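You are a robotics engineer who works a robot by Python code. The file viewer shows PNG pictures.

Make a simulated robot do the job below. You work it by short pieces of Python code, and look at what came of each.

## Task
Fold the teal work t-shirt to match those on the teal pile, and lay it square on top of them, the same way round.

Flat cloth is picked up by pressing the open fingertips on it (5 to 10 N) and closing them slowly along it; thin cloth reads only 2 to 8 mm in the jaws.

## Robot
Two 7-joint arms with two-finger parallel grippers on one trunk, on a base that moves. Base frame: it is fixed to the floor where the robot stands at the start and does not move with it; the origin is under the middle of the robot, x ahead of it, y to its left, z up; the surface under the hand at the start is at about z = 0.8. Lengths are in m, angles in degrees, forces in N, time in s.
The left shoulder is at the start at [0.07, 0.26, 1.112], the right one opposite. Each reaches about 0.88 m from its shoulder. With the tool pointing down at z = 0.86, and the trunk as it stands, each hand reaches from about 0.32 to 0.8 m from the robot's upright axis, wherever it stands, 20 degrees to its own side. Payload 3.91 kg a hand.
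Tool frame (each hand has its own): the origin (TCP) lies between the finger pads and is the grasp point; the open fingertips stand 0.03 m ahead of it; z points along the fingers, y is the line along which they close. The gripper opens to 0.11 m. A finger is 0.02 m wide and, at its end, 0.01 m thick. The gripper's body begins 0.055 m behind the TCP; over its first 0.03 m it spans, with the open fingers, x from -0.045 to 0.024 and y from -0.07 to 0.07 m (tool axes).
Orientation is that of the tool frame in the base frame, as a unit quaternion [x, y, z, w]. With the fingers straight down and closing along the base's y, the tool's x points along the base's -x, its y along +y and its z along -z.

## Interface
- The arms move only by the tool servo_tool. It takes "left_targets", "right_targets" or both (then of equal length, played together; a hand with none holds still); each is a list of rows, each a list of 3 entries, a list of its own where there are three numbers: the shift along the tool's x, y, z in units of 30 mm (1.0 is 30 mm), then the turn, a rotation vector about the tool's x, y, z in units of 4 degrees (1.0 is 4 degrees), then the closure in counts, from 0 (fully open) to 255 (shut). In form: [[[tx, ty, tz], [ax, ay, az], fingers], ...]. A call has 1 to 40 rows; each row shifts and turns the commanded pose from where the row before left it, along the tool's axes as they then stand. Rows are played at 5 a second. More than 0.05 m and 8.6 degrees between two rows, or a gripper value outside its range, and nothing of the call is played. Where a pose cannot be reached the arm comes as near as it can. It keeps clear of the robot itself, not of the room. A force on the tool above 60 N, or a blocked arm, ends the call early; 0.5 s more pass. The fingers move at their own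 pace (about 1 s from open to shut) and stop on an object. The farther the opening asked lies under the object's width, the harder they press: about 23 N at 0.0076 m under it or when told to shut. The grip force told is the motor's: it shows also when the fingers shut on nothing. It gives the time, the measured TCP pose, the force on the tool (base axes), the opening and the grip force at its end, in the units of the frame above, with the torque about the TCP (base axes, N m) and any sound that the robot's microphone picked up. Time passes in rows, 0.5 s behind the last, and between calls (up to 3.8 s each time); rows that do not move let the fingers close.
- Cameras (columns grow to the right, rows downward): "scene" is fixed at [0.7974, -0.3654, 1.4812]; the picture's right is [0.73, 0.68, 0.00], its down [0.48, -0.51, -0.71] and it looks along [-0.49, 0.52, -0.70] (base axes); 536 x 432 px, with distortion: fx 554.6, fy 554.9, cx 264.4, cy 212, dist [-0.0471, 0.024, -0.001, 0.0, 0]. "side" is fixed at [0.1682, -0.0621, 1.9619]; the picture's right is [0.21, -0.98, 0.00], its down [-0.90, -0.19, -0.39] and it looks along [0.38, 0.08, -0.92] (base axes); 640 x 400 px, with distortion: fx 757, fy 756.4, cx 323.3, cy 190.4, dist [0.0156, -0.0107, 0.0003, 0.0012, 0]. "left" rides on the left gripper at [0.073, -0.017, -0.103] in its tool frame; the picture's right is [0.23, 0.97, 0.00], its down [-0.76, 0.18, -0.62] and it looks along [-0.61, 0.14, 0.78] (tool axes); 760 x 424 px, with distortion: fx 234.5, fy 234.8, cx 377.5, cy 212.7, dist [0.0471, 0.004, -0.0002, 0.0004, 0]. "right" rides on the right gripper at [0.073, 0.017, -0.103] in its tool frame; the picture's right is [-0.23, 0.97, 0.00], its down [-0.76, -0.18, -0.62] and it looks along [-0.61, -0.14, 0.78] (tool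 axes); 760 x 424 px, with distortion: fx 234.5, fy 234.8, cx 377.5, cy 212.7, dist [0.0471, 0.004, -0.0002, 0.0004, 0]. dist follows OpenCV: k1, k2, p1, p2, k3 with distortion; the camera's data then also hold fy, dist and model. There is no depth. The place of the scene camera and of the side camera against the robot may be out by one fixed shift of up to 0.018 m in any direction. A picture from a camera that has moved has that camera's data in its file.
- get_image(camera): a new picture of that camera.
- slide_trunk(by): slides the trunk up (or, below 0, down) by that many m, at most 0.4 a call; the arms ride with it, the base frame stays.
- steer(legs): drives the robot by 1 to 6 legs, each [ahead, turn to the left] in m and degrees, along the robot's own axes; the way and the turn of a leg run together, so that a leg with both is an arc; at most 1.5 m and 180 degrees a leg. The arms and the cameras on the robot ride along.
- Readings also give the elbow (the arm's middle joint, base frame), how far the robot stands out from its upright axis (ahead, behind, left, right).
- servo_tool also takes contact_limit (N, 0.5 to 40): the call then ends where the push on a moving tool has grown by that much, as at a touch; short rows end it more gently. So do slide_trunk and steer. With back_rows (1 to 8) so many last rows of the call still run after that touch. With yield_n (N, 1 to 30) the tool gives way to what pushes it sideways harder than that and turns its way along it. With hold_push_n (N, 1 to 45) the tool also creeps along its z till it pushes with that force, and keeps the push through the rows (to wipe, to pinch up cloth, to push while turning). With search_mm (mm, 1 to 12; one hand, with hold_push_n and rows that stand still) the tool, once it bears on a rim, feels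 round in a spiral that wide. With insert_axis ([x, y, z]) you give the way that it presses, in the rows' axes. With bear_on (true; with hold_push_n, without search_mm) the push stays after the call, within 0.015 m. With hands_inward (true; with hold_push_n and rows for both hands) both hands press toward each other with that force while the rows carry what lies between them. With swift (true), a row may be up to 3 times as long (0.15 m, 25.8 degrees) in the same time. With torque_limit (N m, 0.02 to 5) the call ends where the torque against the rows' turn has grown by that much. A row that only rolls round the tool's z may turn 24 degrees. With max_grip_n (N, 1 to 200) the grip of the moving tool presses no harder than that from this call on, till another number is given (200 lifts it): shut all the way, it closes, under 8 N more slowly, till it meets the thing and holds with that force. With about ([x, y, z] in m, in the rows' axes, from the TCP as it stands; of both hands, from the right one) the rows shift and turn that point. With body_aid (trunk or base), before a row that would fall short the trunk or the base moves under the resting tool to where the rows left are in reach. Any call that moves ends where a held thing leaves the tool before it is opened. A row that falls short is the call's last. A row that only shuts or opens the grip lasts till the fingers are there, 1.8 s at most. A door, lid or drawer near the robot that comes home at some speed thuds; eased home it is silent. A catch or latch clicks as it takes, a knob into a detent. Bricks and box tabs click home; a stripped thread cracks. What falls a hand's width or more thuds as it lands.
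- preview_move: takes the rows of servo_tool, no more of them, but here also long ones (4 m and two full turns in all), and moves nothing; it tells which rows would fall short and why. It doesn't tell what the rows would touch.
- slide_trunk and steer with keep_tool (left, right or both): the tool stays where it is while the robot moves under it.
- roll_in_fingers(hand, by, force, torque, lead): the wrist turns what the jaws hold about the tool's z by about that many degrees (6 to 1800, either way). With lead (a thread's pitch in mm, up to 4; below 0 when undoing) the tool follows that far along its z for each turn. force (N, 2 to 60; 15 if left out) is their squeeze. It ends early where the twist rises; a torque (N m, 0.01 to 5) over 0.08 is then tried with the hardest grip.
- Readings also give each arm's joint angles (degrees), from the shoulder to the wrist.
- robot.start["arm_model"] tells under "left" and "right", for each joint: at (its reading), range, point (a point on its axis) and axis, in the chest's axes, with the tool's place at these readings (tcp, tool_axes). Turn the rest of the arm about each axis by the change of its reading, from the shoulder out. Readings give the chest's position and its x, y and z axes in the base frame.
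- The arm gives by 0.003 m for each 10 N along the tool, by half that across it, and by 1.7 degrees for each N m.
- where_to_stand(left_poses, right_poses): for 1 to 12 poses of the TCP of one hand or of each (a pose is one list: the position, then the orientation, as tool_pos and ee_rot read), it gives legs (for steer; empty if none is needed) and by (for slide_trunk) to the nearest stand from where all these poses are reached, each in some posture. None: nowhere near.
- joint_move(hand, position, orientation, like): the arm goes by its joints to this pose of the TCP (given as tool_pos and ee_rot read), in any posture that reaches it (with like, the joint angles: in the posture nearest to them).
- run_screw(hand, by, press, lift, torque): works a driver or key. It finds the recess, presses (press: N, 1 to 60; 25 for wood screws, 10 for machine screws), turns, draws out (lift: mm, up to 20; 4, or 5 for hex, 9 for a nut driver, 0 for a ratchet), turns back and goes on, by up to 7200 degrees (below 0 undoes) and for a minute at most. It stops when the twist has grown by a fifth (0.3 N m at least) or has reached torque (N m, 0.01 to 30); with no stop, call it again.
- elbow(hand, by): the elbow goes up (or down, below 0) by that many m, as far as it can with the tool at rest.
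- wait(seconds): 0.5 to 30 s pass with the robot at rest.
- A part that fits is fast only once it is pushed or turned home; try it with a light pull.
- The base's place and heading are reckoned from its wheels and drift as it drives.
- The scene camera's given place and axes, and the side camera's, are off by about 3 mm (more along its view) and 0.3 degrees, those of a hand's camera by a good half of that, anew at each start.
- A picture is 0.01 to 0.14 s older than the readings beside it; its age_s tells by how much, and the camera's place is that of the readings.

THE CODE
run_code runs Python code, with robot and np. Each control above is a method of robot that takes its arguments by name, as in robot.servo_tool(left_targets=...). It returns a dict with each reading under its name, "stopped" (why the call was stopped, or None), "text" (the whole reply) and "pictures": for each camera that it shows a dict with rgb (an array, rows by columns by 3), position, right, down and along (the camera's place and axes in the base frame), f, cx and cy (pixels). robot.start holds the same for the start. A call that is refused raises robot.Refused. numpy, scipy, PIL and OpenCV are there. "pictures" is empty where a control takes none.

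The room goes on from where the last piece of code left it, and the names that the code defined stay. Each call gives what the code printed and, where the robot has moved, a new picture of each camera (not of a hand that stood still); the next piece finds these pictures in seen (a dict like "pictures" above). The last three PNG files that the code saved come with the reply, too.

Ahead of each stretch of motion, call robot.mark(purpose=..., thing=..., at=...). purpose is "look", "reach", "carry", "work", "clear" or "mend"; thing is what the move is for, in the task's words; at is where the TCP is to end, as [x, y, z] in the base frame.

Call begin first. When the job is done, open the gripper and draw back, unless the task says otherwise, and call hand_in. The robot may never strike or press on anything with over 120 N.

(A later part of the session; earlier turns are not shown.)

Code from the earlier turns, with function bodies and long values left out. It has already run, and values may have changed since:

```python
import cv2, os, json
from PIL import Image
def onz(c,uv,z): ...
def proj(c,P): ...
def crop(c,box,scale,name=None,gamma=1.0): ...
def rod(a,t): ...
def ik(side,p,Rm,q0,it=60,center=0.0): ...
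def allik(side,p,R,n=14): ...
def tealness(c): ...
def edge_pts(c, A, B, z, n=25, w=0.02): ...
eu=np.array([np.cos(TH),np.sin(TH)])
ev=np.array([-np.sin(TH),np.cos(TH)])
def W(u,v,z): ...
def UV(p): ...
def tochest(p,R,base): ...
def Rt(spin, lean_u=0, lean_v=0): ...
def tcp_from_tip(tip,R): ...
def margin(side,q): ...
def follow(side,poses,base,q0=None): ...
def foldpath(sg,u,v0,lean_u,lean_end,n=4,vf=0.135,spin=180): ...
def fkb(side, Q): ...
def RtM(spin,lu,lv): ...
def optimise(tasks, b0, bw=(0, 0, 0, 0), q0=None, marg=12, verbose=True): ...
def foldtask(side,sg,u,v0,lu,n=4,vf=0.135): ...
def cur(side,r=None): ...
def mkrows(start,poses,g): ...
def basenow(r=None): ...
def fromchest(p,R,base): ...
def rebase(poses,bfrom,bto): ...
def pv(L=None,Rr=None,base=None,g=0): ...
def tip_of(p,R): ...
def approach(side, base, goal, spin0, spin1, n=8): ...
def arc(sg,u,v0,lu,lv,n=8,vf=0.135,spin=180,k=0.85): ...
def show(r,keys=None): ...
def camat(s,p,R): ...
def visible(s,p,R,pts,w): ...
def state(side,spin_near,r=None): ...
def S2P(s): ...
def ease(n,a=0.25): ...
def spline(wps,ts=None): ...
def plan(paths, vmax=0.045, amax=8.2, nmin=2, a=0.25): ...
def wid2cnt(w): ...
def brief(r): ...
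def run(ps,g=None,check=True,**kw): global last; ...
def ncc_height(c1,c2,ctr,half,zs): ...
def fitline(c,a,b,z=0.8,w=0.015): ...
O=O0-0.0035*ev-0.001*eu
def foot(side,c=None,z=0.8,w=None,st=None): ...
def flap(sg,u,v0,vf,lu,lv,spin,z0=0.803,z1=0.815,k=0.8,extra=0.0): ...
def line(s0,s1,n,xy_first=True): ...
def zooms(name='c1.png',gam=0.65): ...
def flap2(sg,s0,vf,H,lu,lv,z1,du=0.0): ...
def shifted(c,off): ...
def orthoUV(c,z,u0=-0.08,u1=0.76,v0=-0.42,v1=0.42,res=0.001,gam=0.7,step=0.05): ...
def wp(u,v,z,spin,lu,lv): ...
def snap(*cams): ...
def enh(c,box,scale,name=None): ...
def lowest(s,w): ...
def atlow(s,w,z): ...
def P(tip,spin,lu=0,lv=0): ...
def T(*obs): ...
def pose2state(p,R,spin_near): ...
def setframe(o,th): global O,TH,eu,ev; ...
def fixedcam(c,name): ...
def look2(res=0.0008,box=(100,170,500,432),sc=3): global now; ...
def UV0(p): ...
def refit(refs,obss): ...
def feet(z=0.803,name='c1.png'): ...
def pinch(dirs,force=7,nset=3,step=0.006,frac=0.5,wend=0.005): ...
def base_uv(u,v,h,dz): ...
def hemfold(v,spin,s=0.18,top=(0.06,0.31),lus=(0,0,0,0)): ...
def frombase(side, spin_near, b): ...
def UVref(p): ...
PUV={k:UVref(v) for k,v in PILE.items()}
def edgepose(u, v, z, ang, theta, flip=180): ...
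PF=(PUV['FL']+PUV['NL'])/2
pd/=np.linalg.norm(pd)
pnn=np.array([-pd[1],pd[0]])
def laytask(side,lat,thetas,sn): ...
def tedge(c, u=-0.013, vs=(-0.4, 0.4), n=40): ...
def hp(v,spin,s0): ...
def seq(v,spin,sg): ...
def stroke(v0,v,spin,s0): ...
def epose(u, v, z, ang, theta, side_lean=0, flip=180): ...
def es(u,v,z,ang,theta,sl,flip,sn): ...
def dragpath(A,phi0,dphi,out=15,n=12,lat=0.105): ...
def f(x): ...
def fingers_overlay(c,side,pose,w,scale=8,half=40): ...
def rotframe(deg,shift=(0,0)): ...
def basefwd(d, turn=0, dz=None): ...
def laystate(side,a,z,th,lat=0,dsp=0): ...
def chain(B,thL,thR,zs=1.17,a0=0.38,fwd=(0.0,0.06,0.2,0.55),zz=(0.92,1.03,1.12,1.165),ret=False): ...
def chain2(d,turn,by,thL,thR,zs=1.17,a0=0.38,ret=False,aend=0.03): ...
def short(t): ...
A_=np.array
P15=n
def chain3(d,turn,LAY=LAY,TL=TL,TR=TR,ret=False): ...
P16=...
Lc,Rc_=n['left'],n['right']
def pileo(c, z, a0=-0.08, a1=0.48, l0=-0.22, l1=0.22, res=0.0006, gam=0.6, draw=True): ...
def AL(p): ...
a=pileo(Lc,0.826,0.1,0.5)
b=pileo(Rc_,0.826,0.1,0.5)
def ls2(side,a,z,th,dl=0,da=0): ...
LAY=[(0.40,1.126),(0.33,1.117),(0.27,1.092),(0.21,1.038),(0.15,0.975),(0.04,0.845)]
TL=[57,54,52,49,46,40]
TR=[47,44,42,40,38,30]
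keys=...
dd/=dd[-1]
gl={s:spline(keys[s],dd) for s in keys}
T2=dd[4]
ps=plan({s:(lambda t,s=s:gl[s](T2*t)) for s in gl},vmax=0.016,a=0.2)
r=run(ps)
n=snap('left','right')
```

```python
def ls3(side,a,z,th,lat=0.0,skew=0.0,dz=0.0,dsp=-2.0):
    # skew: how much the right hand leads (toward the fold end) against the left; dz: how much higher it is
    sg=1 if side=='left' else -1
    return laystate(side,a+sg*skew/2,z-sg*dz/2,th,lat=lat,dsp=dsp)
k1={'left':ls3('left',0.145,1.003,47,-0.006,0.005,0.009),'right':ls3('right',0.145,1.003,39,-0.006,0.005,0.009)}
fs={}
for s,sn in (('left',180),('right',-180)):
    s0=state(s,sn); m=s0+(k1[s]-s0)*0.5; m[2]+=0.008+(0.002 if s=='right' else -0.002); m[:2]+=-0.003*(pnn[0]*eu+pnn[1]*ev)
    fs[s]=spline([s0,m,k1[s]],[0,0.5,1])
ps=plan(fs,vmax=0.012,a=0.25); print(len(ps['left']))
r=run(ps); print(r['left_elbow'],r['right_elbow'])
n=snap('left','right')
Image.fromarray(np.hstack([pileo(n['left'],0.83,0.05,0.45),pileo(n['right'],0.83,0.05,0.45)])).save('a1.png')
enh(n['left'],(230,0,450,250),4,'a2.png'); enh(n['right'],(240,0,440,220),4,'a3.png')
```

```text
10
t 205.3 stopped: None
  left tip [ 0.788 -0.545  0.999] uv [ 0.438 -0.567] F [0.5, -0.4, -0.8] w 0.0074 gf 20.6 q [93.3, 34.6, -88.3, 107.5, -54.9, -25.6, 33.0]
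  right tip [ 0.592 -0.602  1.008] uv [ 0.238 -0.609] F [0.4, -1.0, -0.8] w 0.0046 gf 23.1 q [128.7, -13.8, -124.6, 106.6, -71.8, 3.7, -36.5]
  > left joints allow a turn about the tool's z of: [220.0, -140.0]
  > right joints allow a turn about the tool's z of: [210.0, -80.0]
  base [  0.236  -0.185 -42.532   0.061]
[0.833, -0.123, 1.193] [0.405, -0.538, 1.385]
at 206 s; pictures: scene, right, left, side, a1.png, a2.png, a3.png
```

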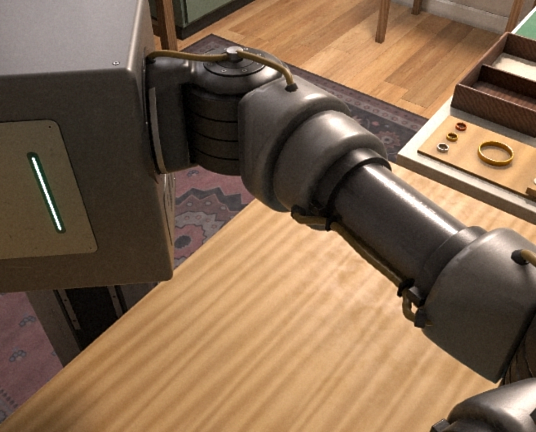

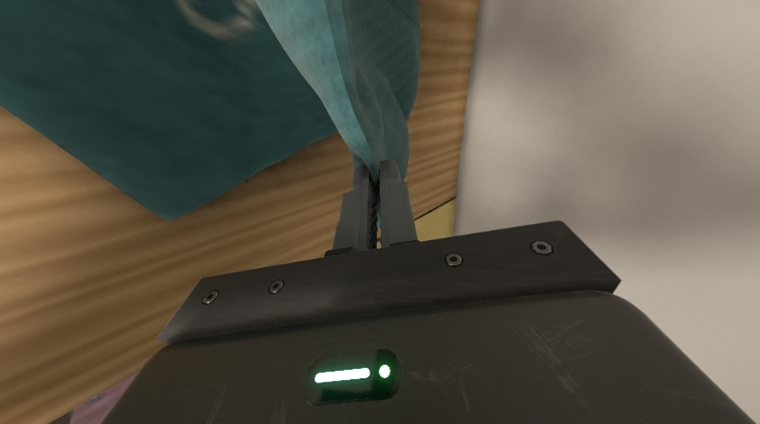

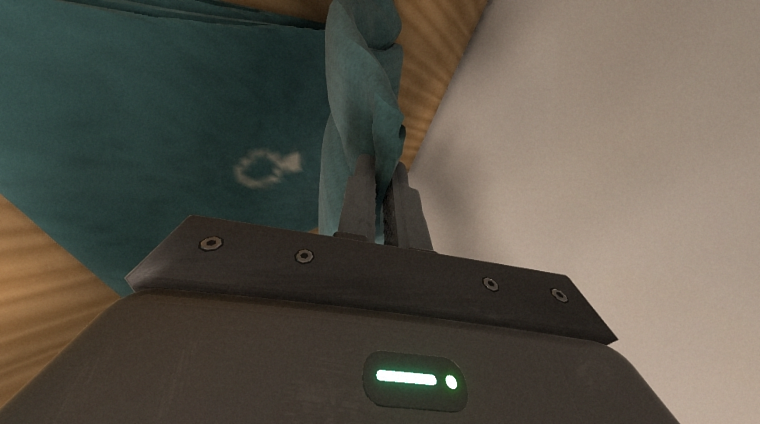

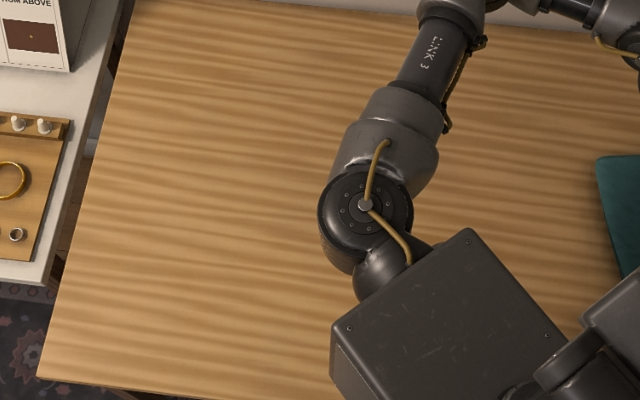

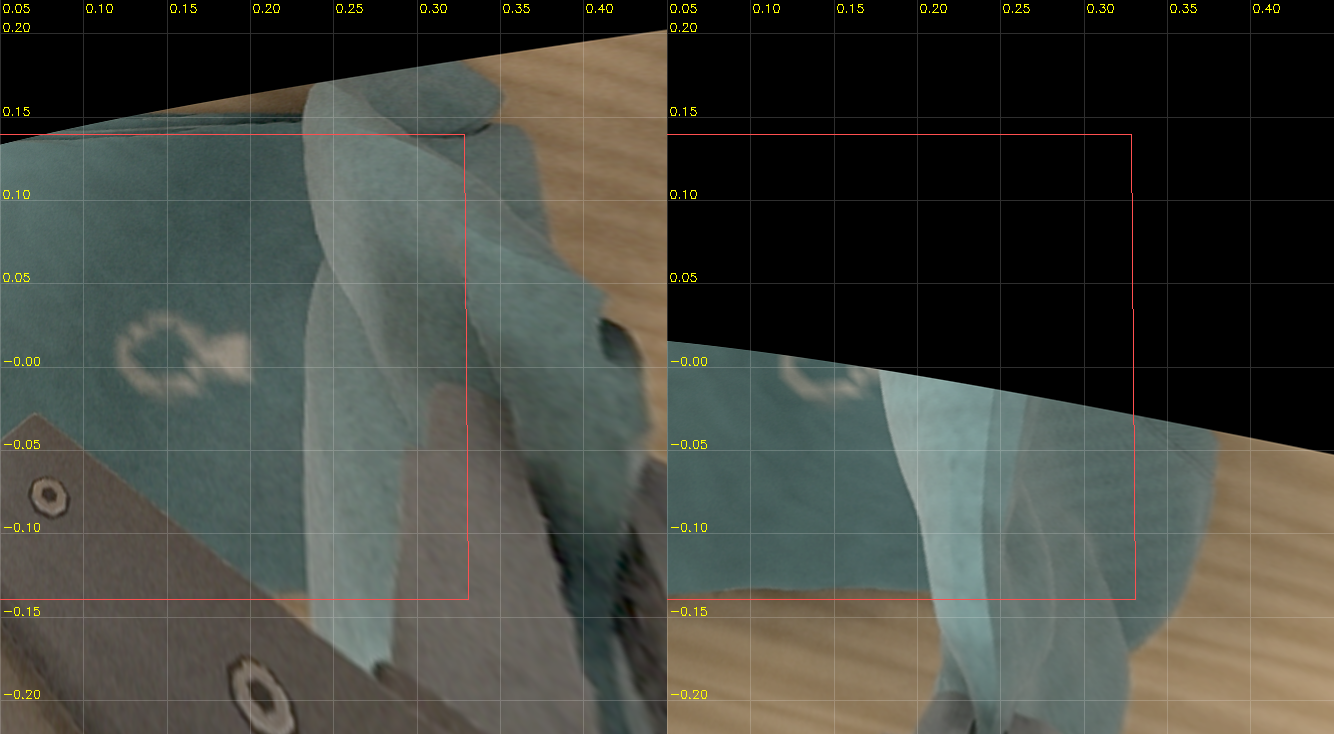

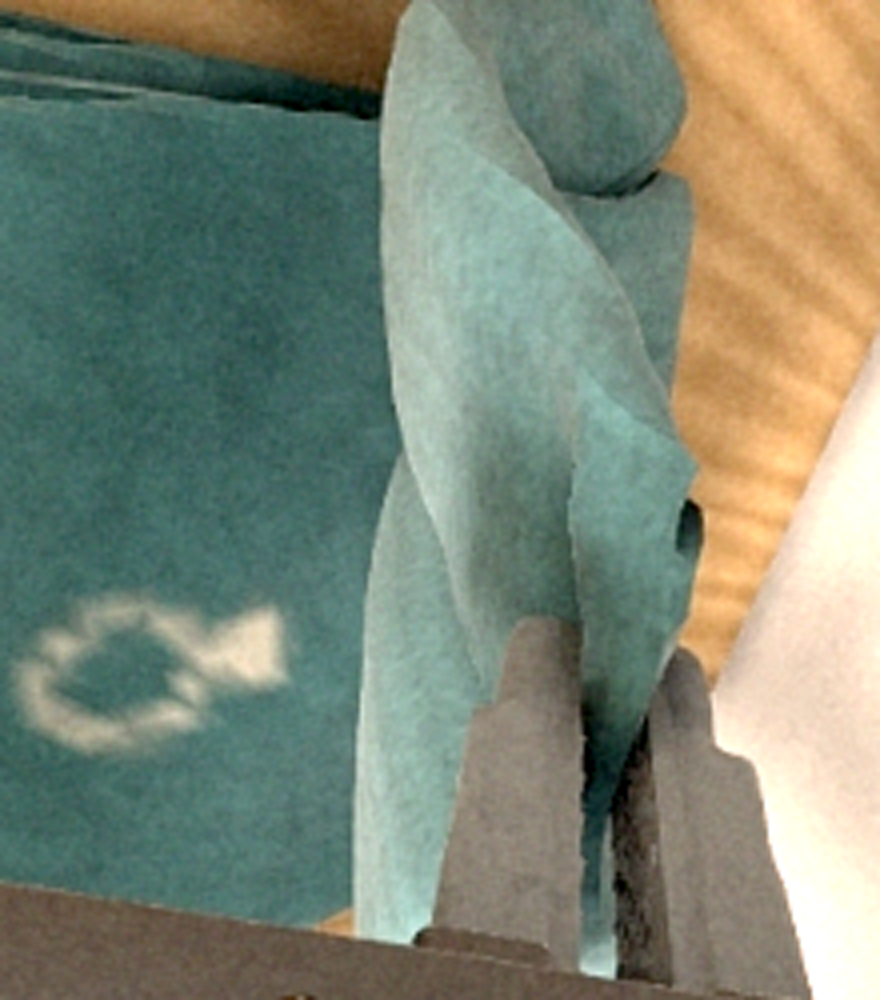

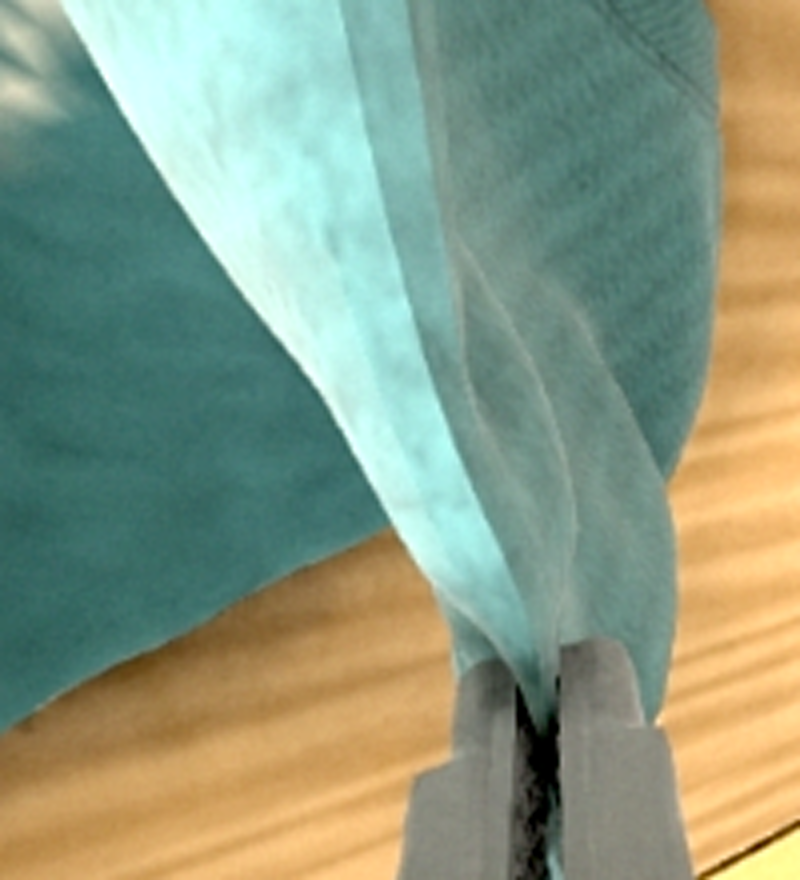

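```python
P19=n
k1={'left':ls3('left',0.068,0.915,34,-0.003,0.009,0.005),'right':ls3('right',0.068,0.915,28,-0.003,0.009,0.005)}
fs={}
for s,sn in (('left',180),('right',-180)):
    s0=state(s,sn); m=s0+(k1[s]-s0)*0.5; m[2]+=0.007
    fs[s]=spline([s0,m,k1[s]],[0,0.5,1])
ps=plan(fs,vmax=0.015,a=0.25); print(len(ps['left']))
r=run(ps); print(r['left_elbow'],r['right_elbow'])
n=snap('left','right')
Image.fromarray(np.hstack([pileo(n['left'],0.845,0.0,0.42),pileo(n['right'],0.845,0.0,0.42)])).save('a1.png')
enh(n['left'],(300,0,540,250),4,'a2.png'); enh(n['right'],(290,0,520,220),4,'a3.png')
for s in ('left','right'): print(s,AL(np.r_[UV(n[s]['position']),n[s]['position'][2]]))
```

```text
11
t 209.1 stopped: None
  left tip [ 0.768 -0.475  0.912] uv [ 0.423 -0.495] F [0.4, -0.7, -0.6] w 0.0074 gf 20.5 q [89.0, 37.1, -91.7, 113.0, -61.7, -24.2, 37.7]
  right tip [ 0.57  -0.526  0.918] uv [ 0.222 -0.532] F [0.3, -1.3, -0.5] w 0.0046 gf 22.5 q [119.0, -17.3, -122.1, 109.6, -69.1, 1.6, -26.7]
  > left joints allow a turn about the tool's z of: [220.0, -130.0]
  > right joints allow a turn about the tool's z of: [200.0, -70.0]
  base [  0.236  -0.185 -42.532   0.061]
[0.837, -0.107, 1.167] [0.438, -0.537, 1.33]
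left [-0.012  0.175  1.013]
right [ 0.018 -0.032  1.043]
at 209 s; pictures: scene, right, left, side, a1.png, a2.png, a3.png
```

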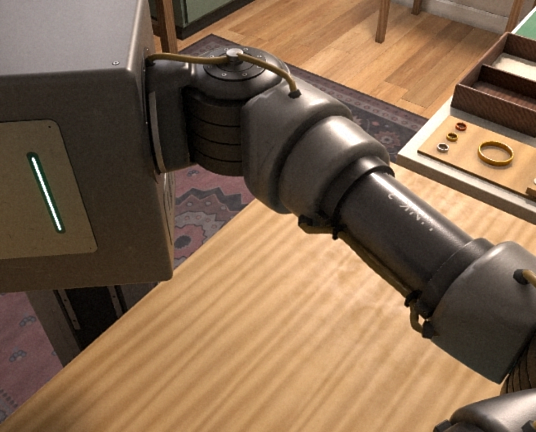

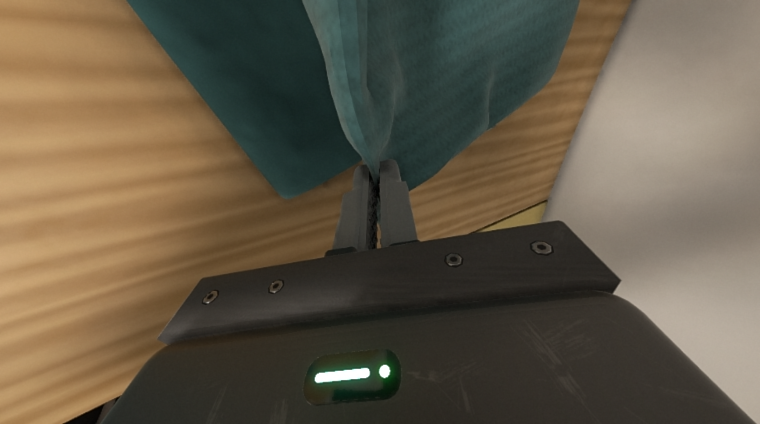

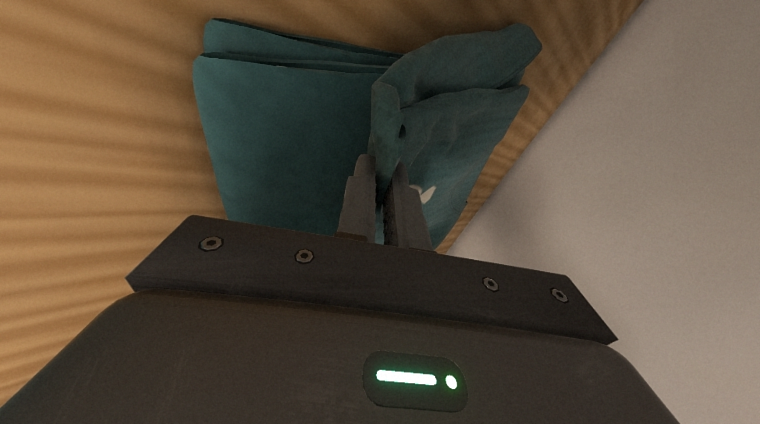

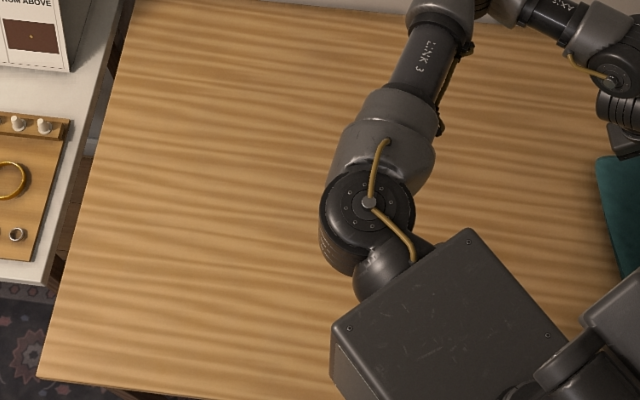

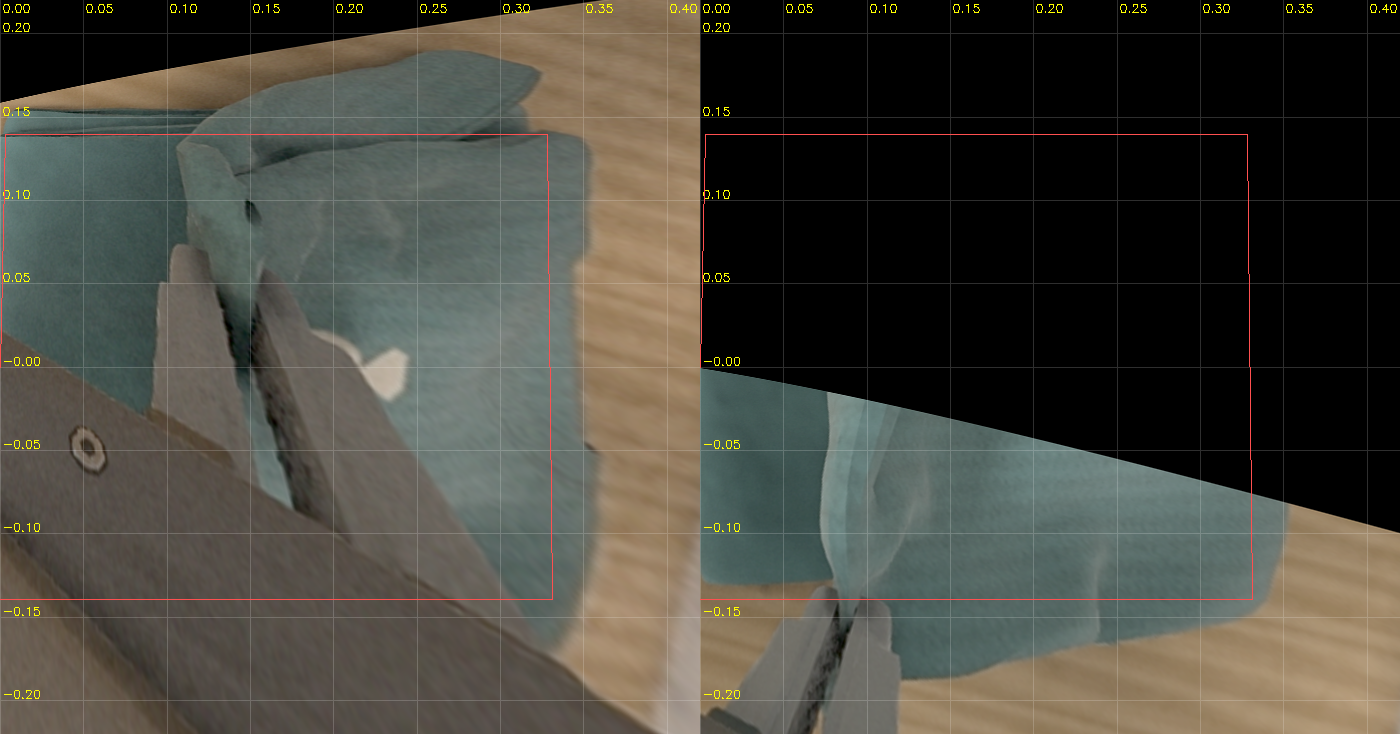

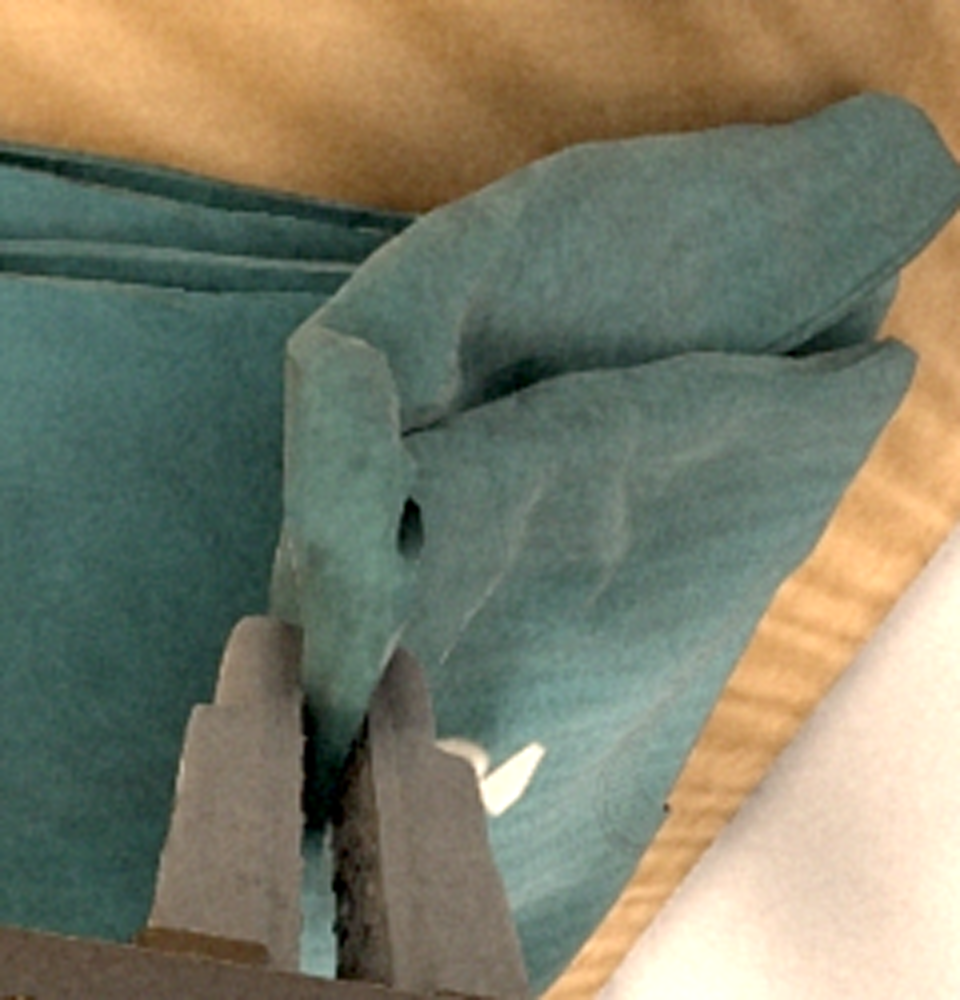

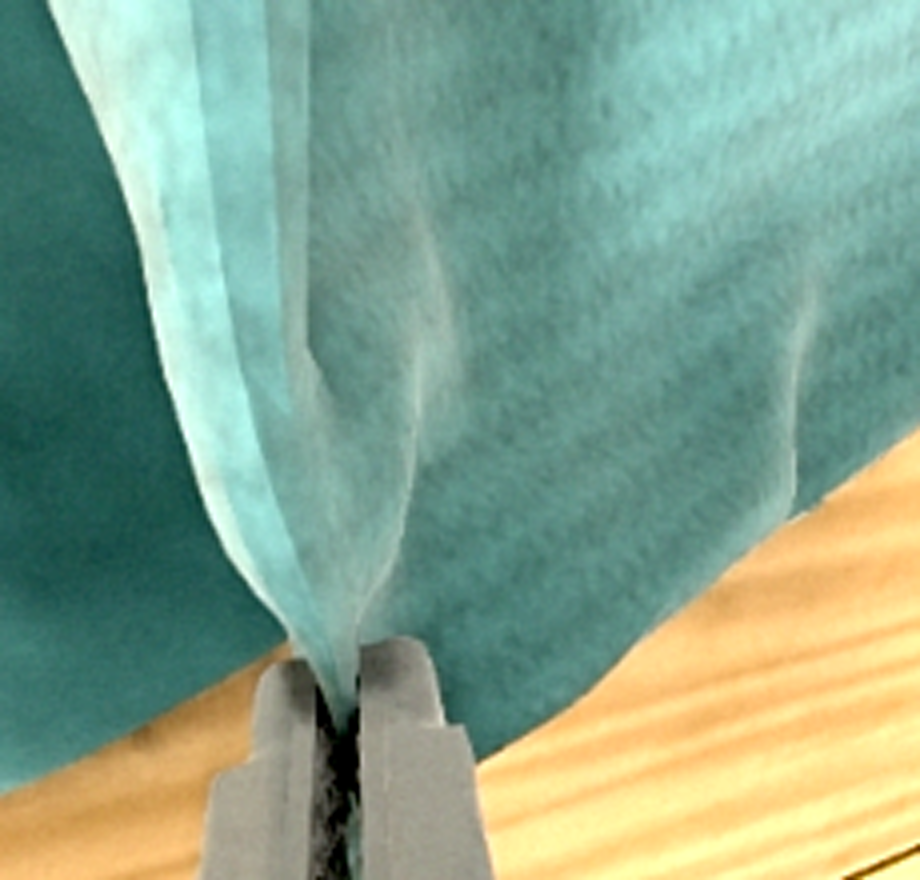

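```python
P20=n
UP=[(0.145,0.99,44,37,-0.005,0.005,0.008),(0.21,1.048,49,40,-0.007,0.001,0.009),(0.27,1.097,52,42,-0.010,-0.002,0.010),(0.305,1.116,53,43,-0.013,-0.003,0.010)]
def path3(rows):
    fs={}; keys={}
    for s,sn,i in (('left',180,2),('right',-180,3)):
        keys[s]=[state(s,sn)]+[ls3(s,r[0],r[1],r[i],r[4],r[5],r[6],dsp=-0.5) for r in rows]
    dd=np.r_[0,np.cumsum(np.linalg.norm(np.diff(np.array(keys['left'])[:,:3],axis=0),axis=1))]; dd/=dd[-1]
    return {s:spline(keys[s],dd) for s in keys}
fs=path3(UP)
robot.mark(purpose='mend',thing='teal work t-shirt (hem half lies askew)',at=[float(x) for x in S2P(fs['left'](1))[0]])
ps=plan(fs,vmax=0.025,a=0.3); print(len(ps['left']))
r=run(ps); print(r['left_elbow'],r['right_elbow'])
n=snap('left','right')
Image.fromarray(np.hstack([pileo(n['left'],0.83,0.08,0.48),pileo(n['right'],0.83,0.08,0.48)])).save('a1.png')
enh(n['left'],(100,0,420,260),3,'a2.png'); enh(n['right'],(140,0,420,240),3,'a3.png')
for s in ('left','right'): print(s,AL(np.r_[UV(n[s]['position']),n[s]['position'][2]]))
```

```text
17
t 213.3 stopped: None
  left tip [ 0.829 -0.696  1.111] uv [ 0.468 -0.72 ] F [0.4, -0.2, -0.9] w 0.0074 gf 20.5 q [101.1, 14.8, -86.8, 69.4, -50.7, -13.6, 21.1]
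  right tip [ 0.635 -0.76   1.119] uv [ 0.27 -0.77] F [0.1, -0.8, -1.2] w 0.0046 gf 22.9 q [132.2, -2.7, -133.1, 84.2, -67.5, 6.6, -71.0]
  > left joints allow a turn about the tool's z of: [230.0, -270.0]
  > right joints allow a turn about the tool's z of: [250.0, -100.0]
  base [  0.236  -0.185 -42.532   0.061]
[0.778, -0.239, 1.247] [0.355, -0.593, 1.41]
left [0.188 0.164 1.179]
right [ 0.229 -0.041  1.228]
at 214 s; pictures: scene, right, left, side, a1.png, a2.png, a3.png
```

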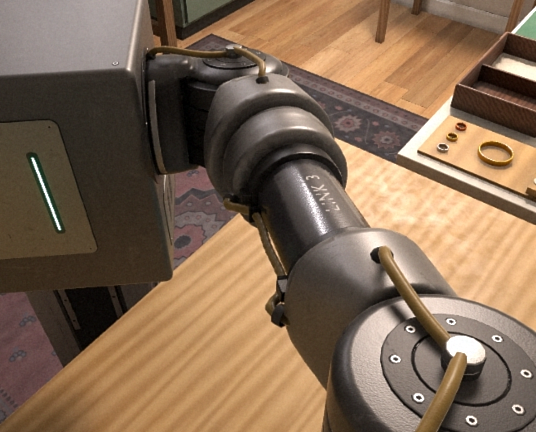

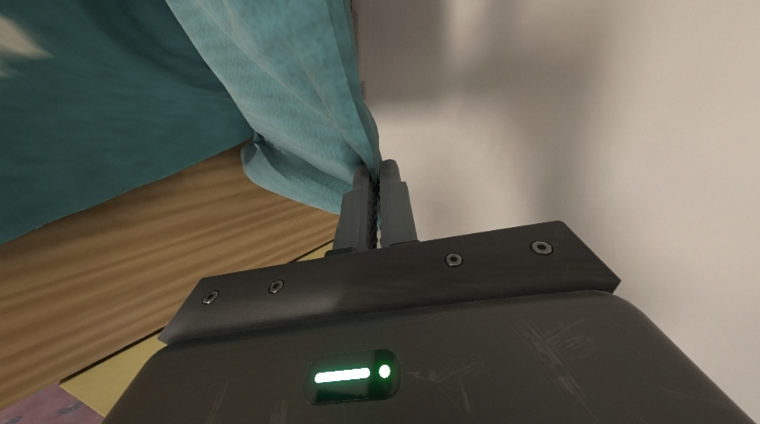

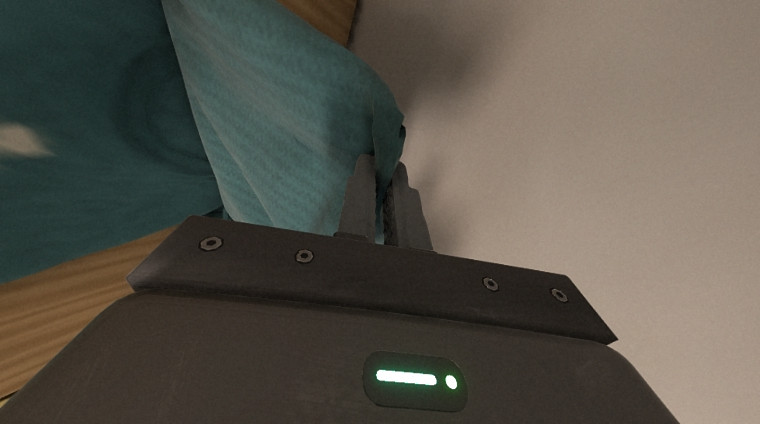

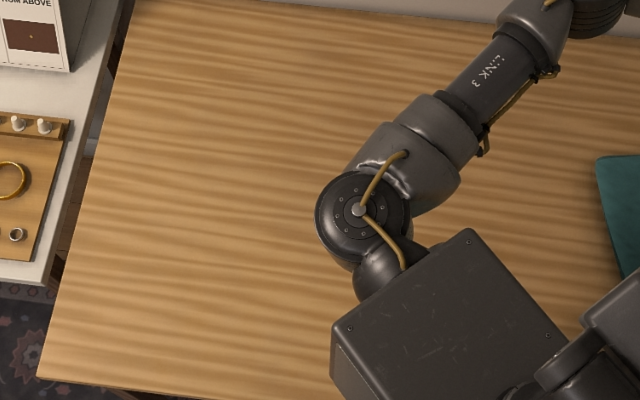

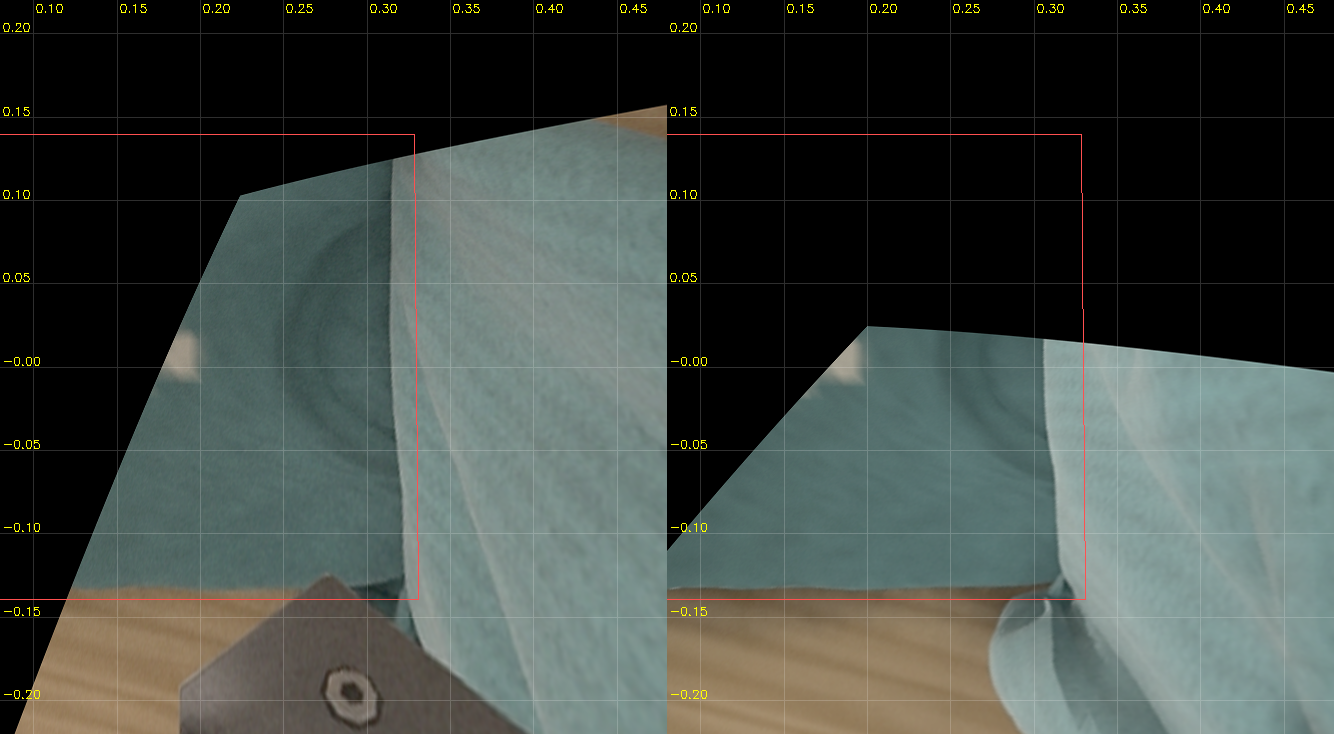

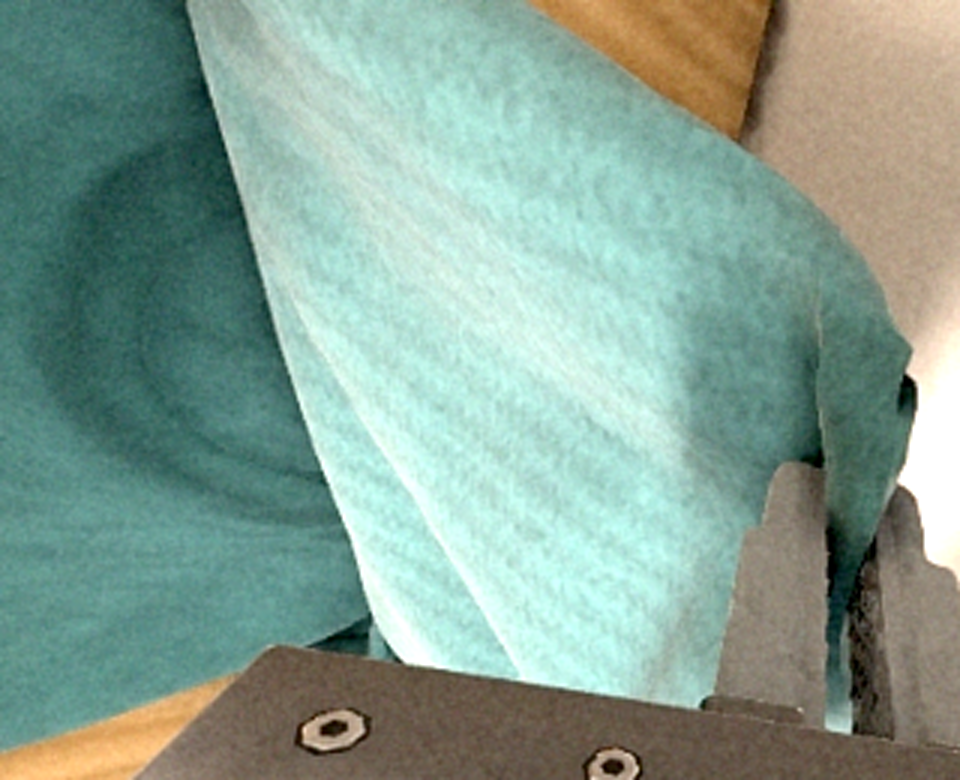

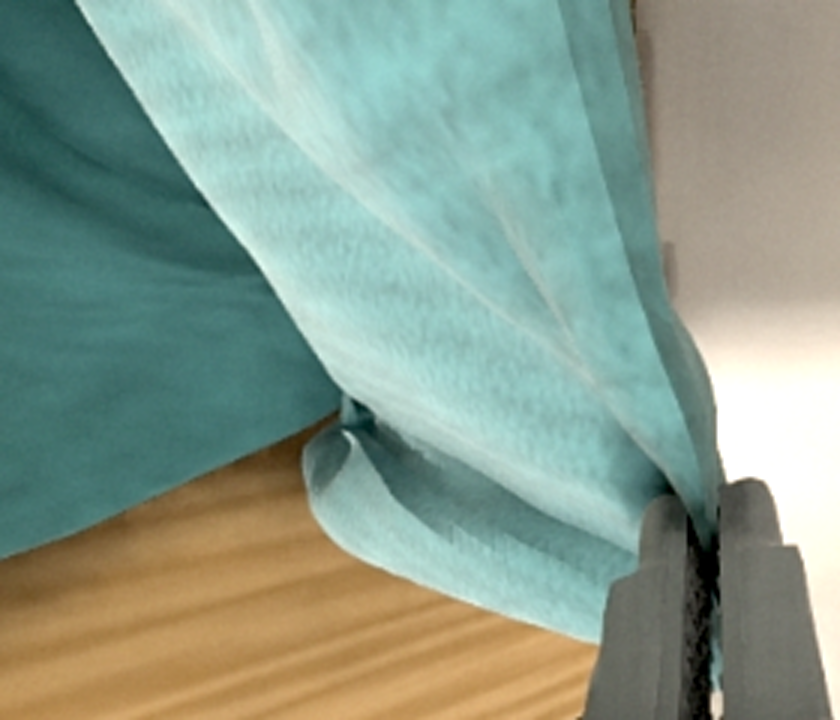

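```python
P21=n
DN=[(0.268,1.093,51,42,-0.011,-0.002,0.010),(0.21,1.04,47,39,-0.006,0.0,0.006),(0.15,0.998,42,35,-0.001,0.002,0.004),(0.108,0.96,37,31,0.0,0.003,0.003),(0.080,0.925,34,28,0.0,0.004,0.003)]
fs=path3(DN)
robot.mark(purpose='carry',thing='teal work t-shirt',at=[float(x) for x in S2P(ls3('left',0.03,0.84,40))[0]])
ps=plan(fs,vmax=0.017,a=0.2); print(len(ps['left']))
r=run(ps); print(r['left_elbow'],r['right_elbow'])
n=snap('left','right')
Image.fromarray(np.hstack([pileo(n['left'],0.845,0.0,0.42),pileo(n['right'],0.845,0.0,0.42)])).save('a1.png')
enh(n['left'],(300,0,540,250),4,'a2.png'); enh(n['right'],(290,0,600,220),3,'a3.png')
for s in ('left','right'): print(s,AL(np.r_[UV(n[s]['position']),n[s]['position'][2]]))
```

```text
22
t 218.5 stopped: None
  left tip [ 0.774 -0.482  0.923] uv [ 0.429 -0.502] F [0.3, -0.6, -0.8] w 0.0074 gf 20.4 q [90.0, 35.9, -90.9, 111.5, -63.7, -23.8, 39.7]
  right tip [ 0.578 -0.539  0.927] uv [ 0.229 -0.546] F [0.1, -0.9, -0.6] w 0.0046 gf 22.8 q [119.0, -14.8, -121.5, 108.8, -69.5, 0.9, -31.4]
  > left joints allow a turn about the tool's z of: [220.0, -130.0]
  > right joints allow a turn about the tool's z of: [200.0, -110.0]
  base [  0.236  -0.185 -42.532   0.062]
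[0.836, -0.115, 1.173] [0.431, -0.552, 1.334]
left [-0.005  0.176  1.024]
right [ 0.031 -0.031  1.053]
at 219 s; pictures: scene, right, left, side, a1.png, a2.png, a3.png
```

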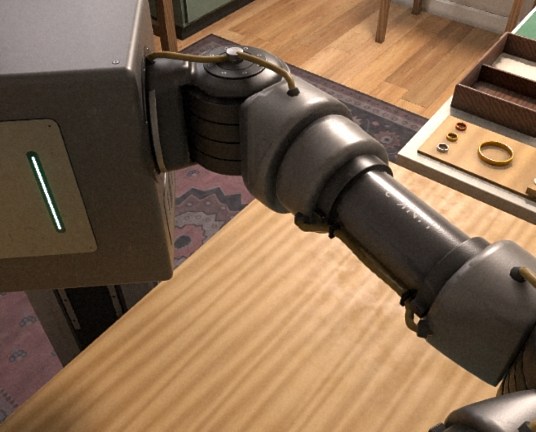

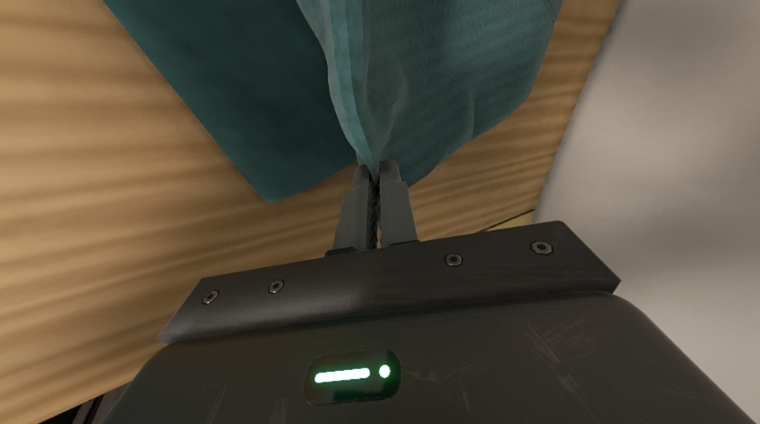

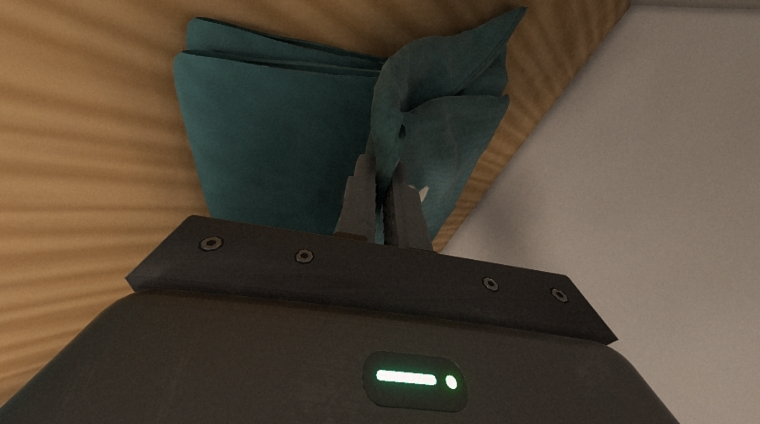

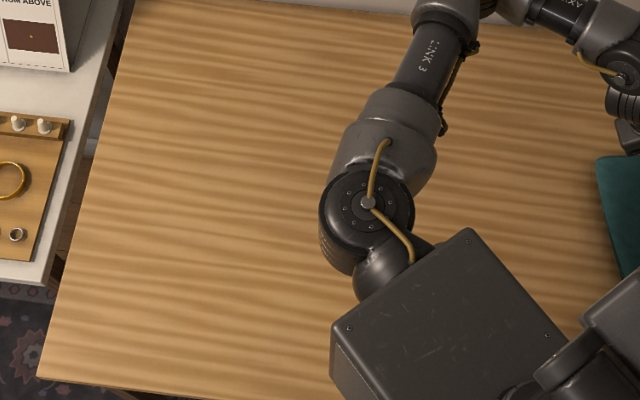

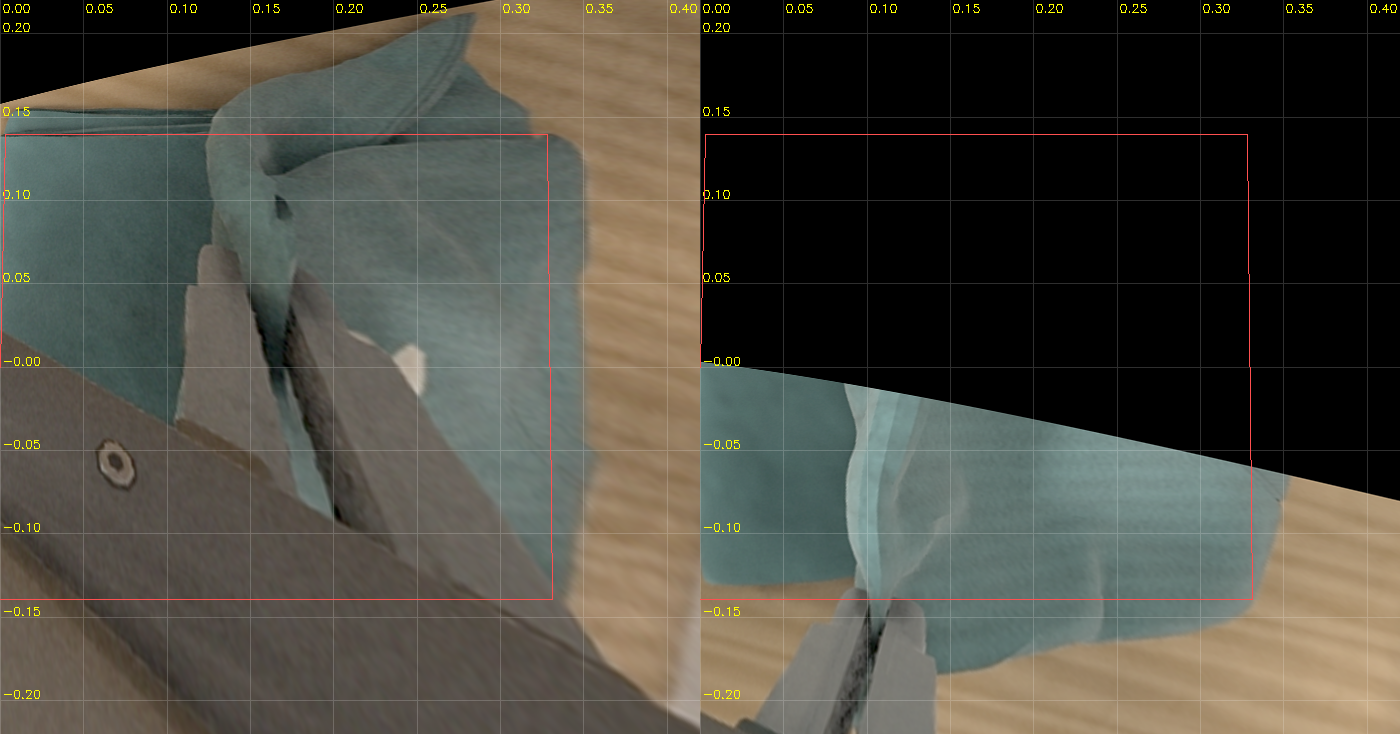

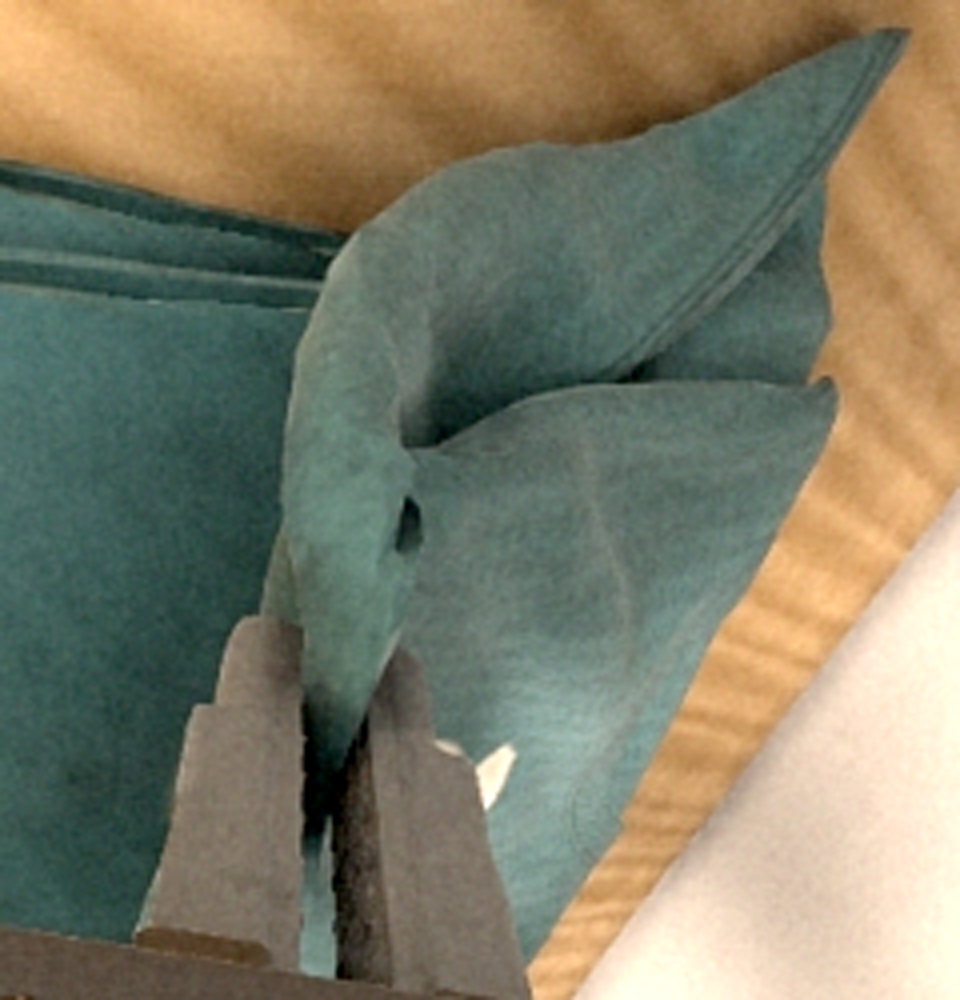

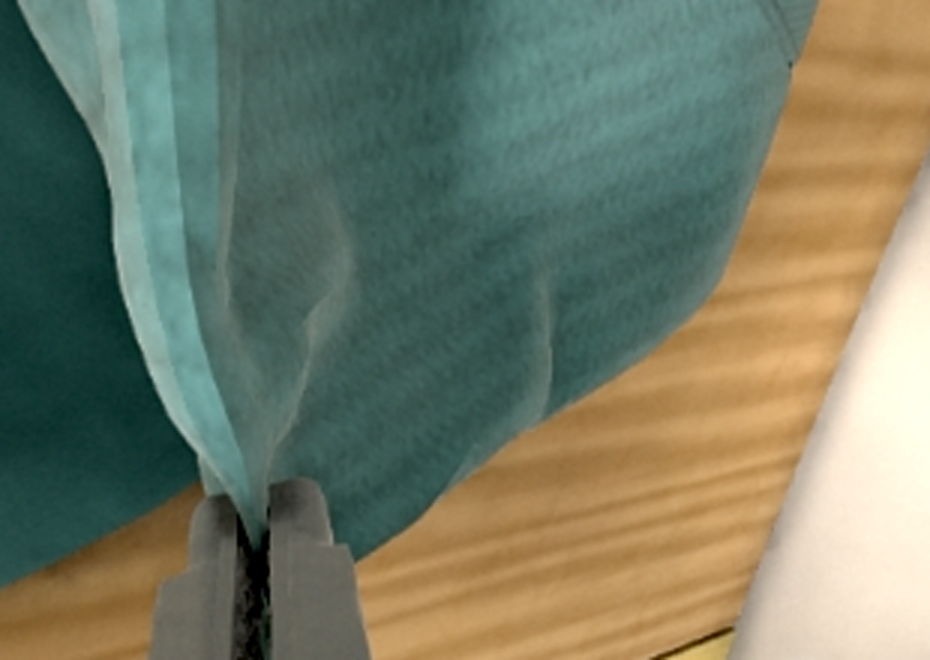

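```python
P22=n
ims=[]
for k in ('P0','P4','P7','P9','P10','P11'):
    ims.append(crop(globals()[k]['side'],(60,40,580,400),1,gamma=0.75))
Image.fromarray(np.vstack([np.hstack(ims[:3]),np.hstack(ims[3:])])).save('a1.png')
ims=[]
for k in ('P8','P9','P10','P11','P12','P13'):
    ims.append(crop(globals()[k]['scene'],(0,100,536,432),1,gamma=0.75))
Image.fromarray(np.vstack([np.hstack(ims[:3]),np.hstack(ims[3:])])).save('a2.png')
a=enh(P20['left'],(370,0,550,130),5); b=enh(P22['left'],(370,0,550,130),5)
Image.fromarray(np.vstack([a,b])).save('a3.png')
```

```text
at 219 s; pictures: a1.png, a2.png, a3.png
```

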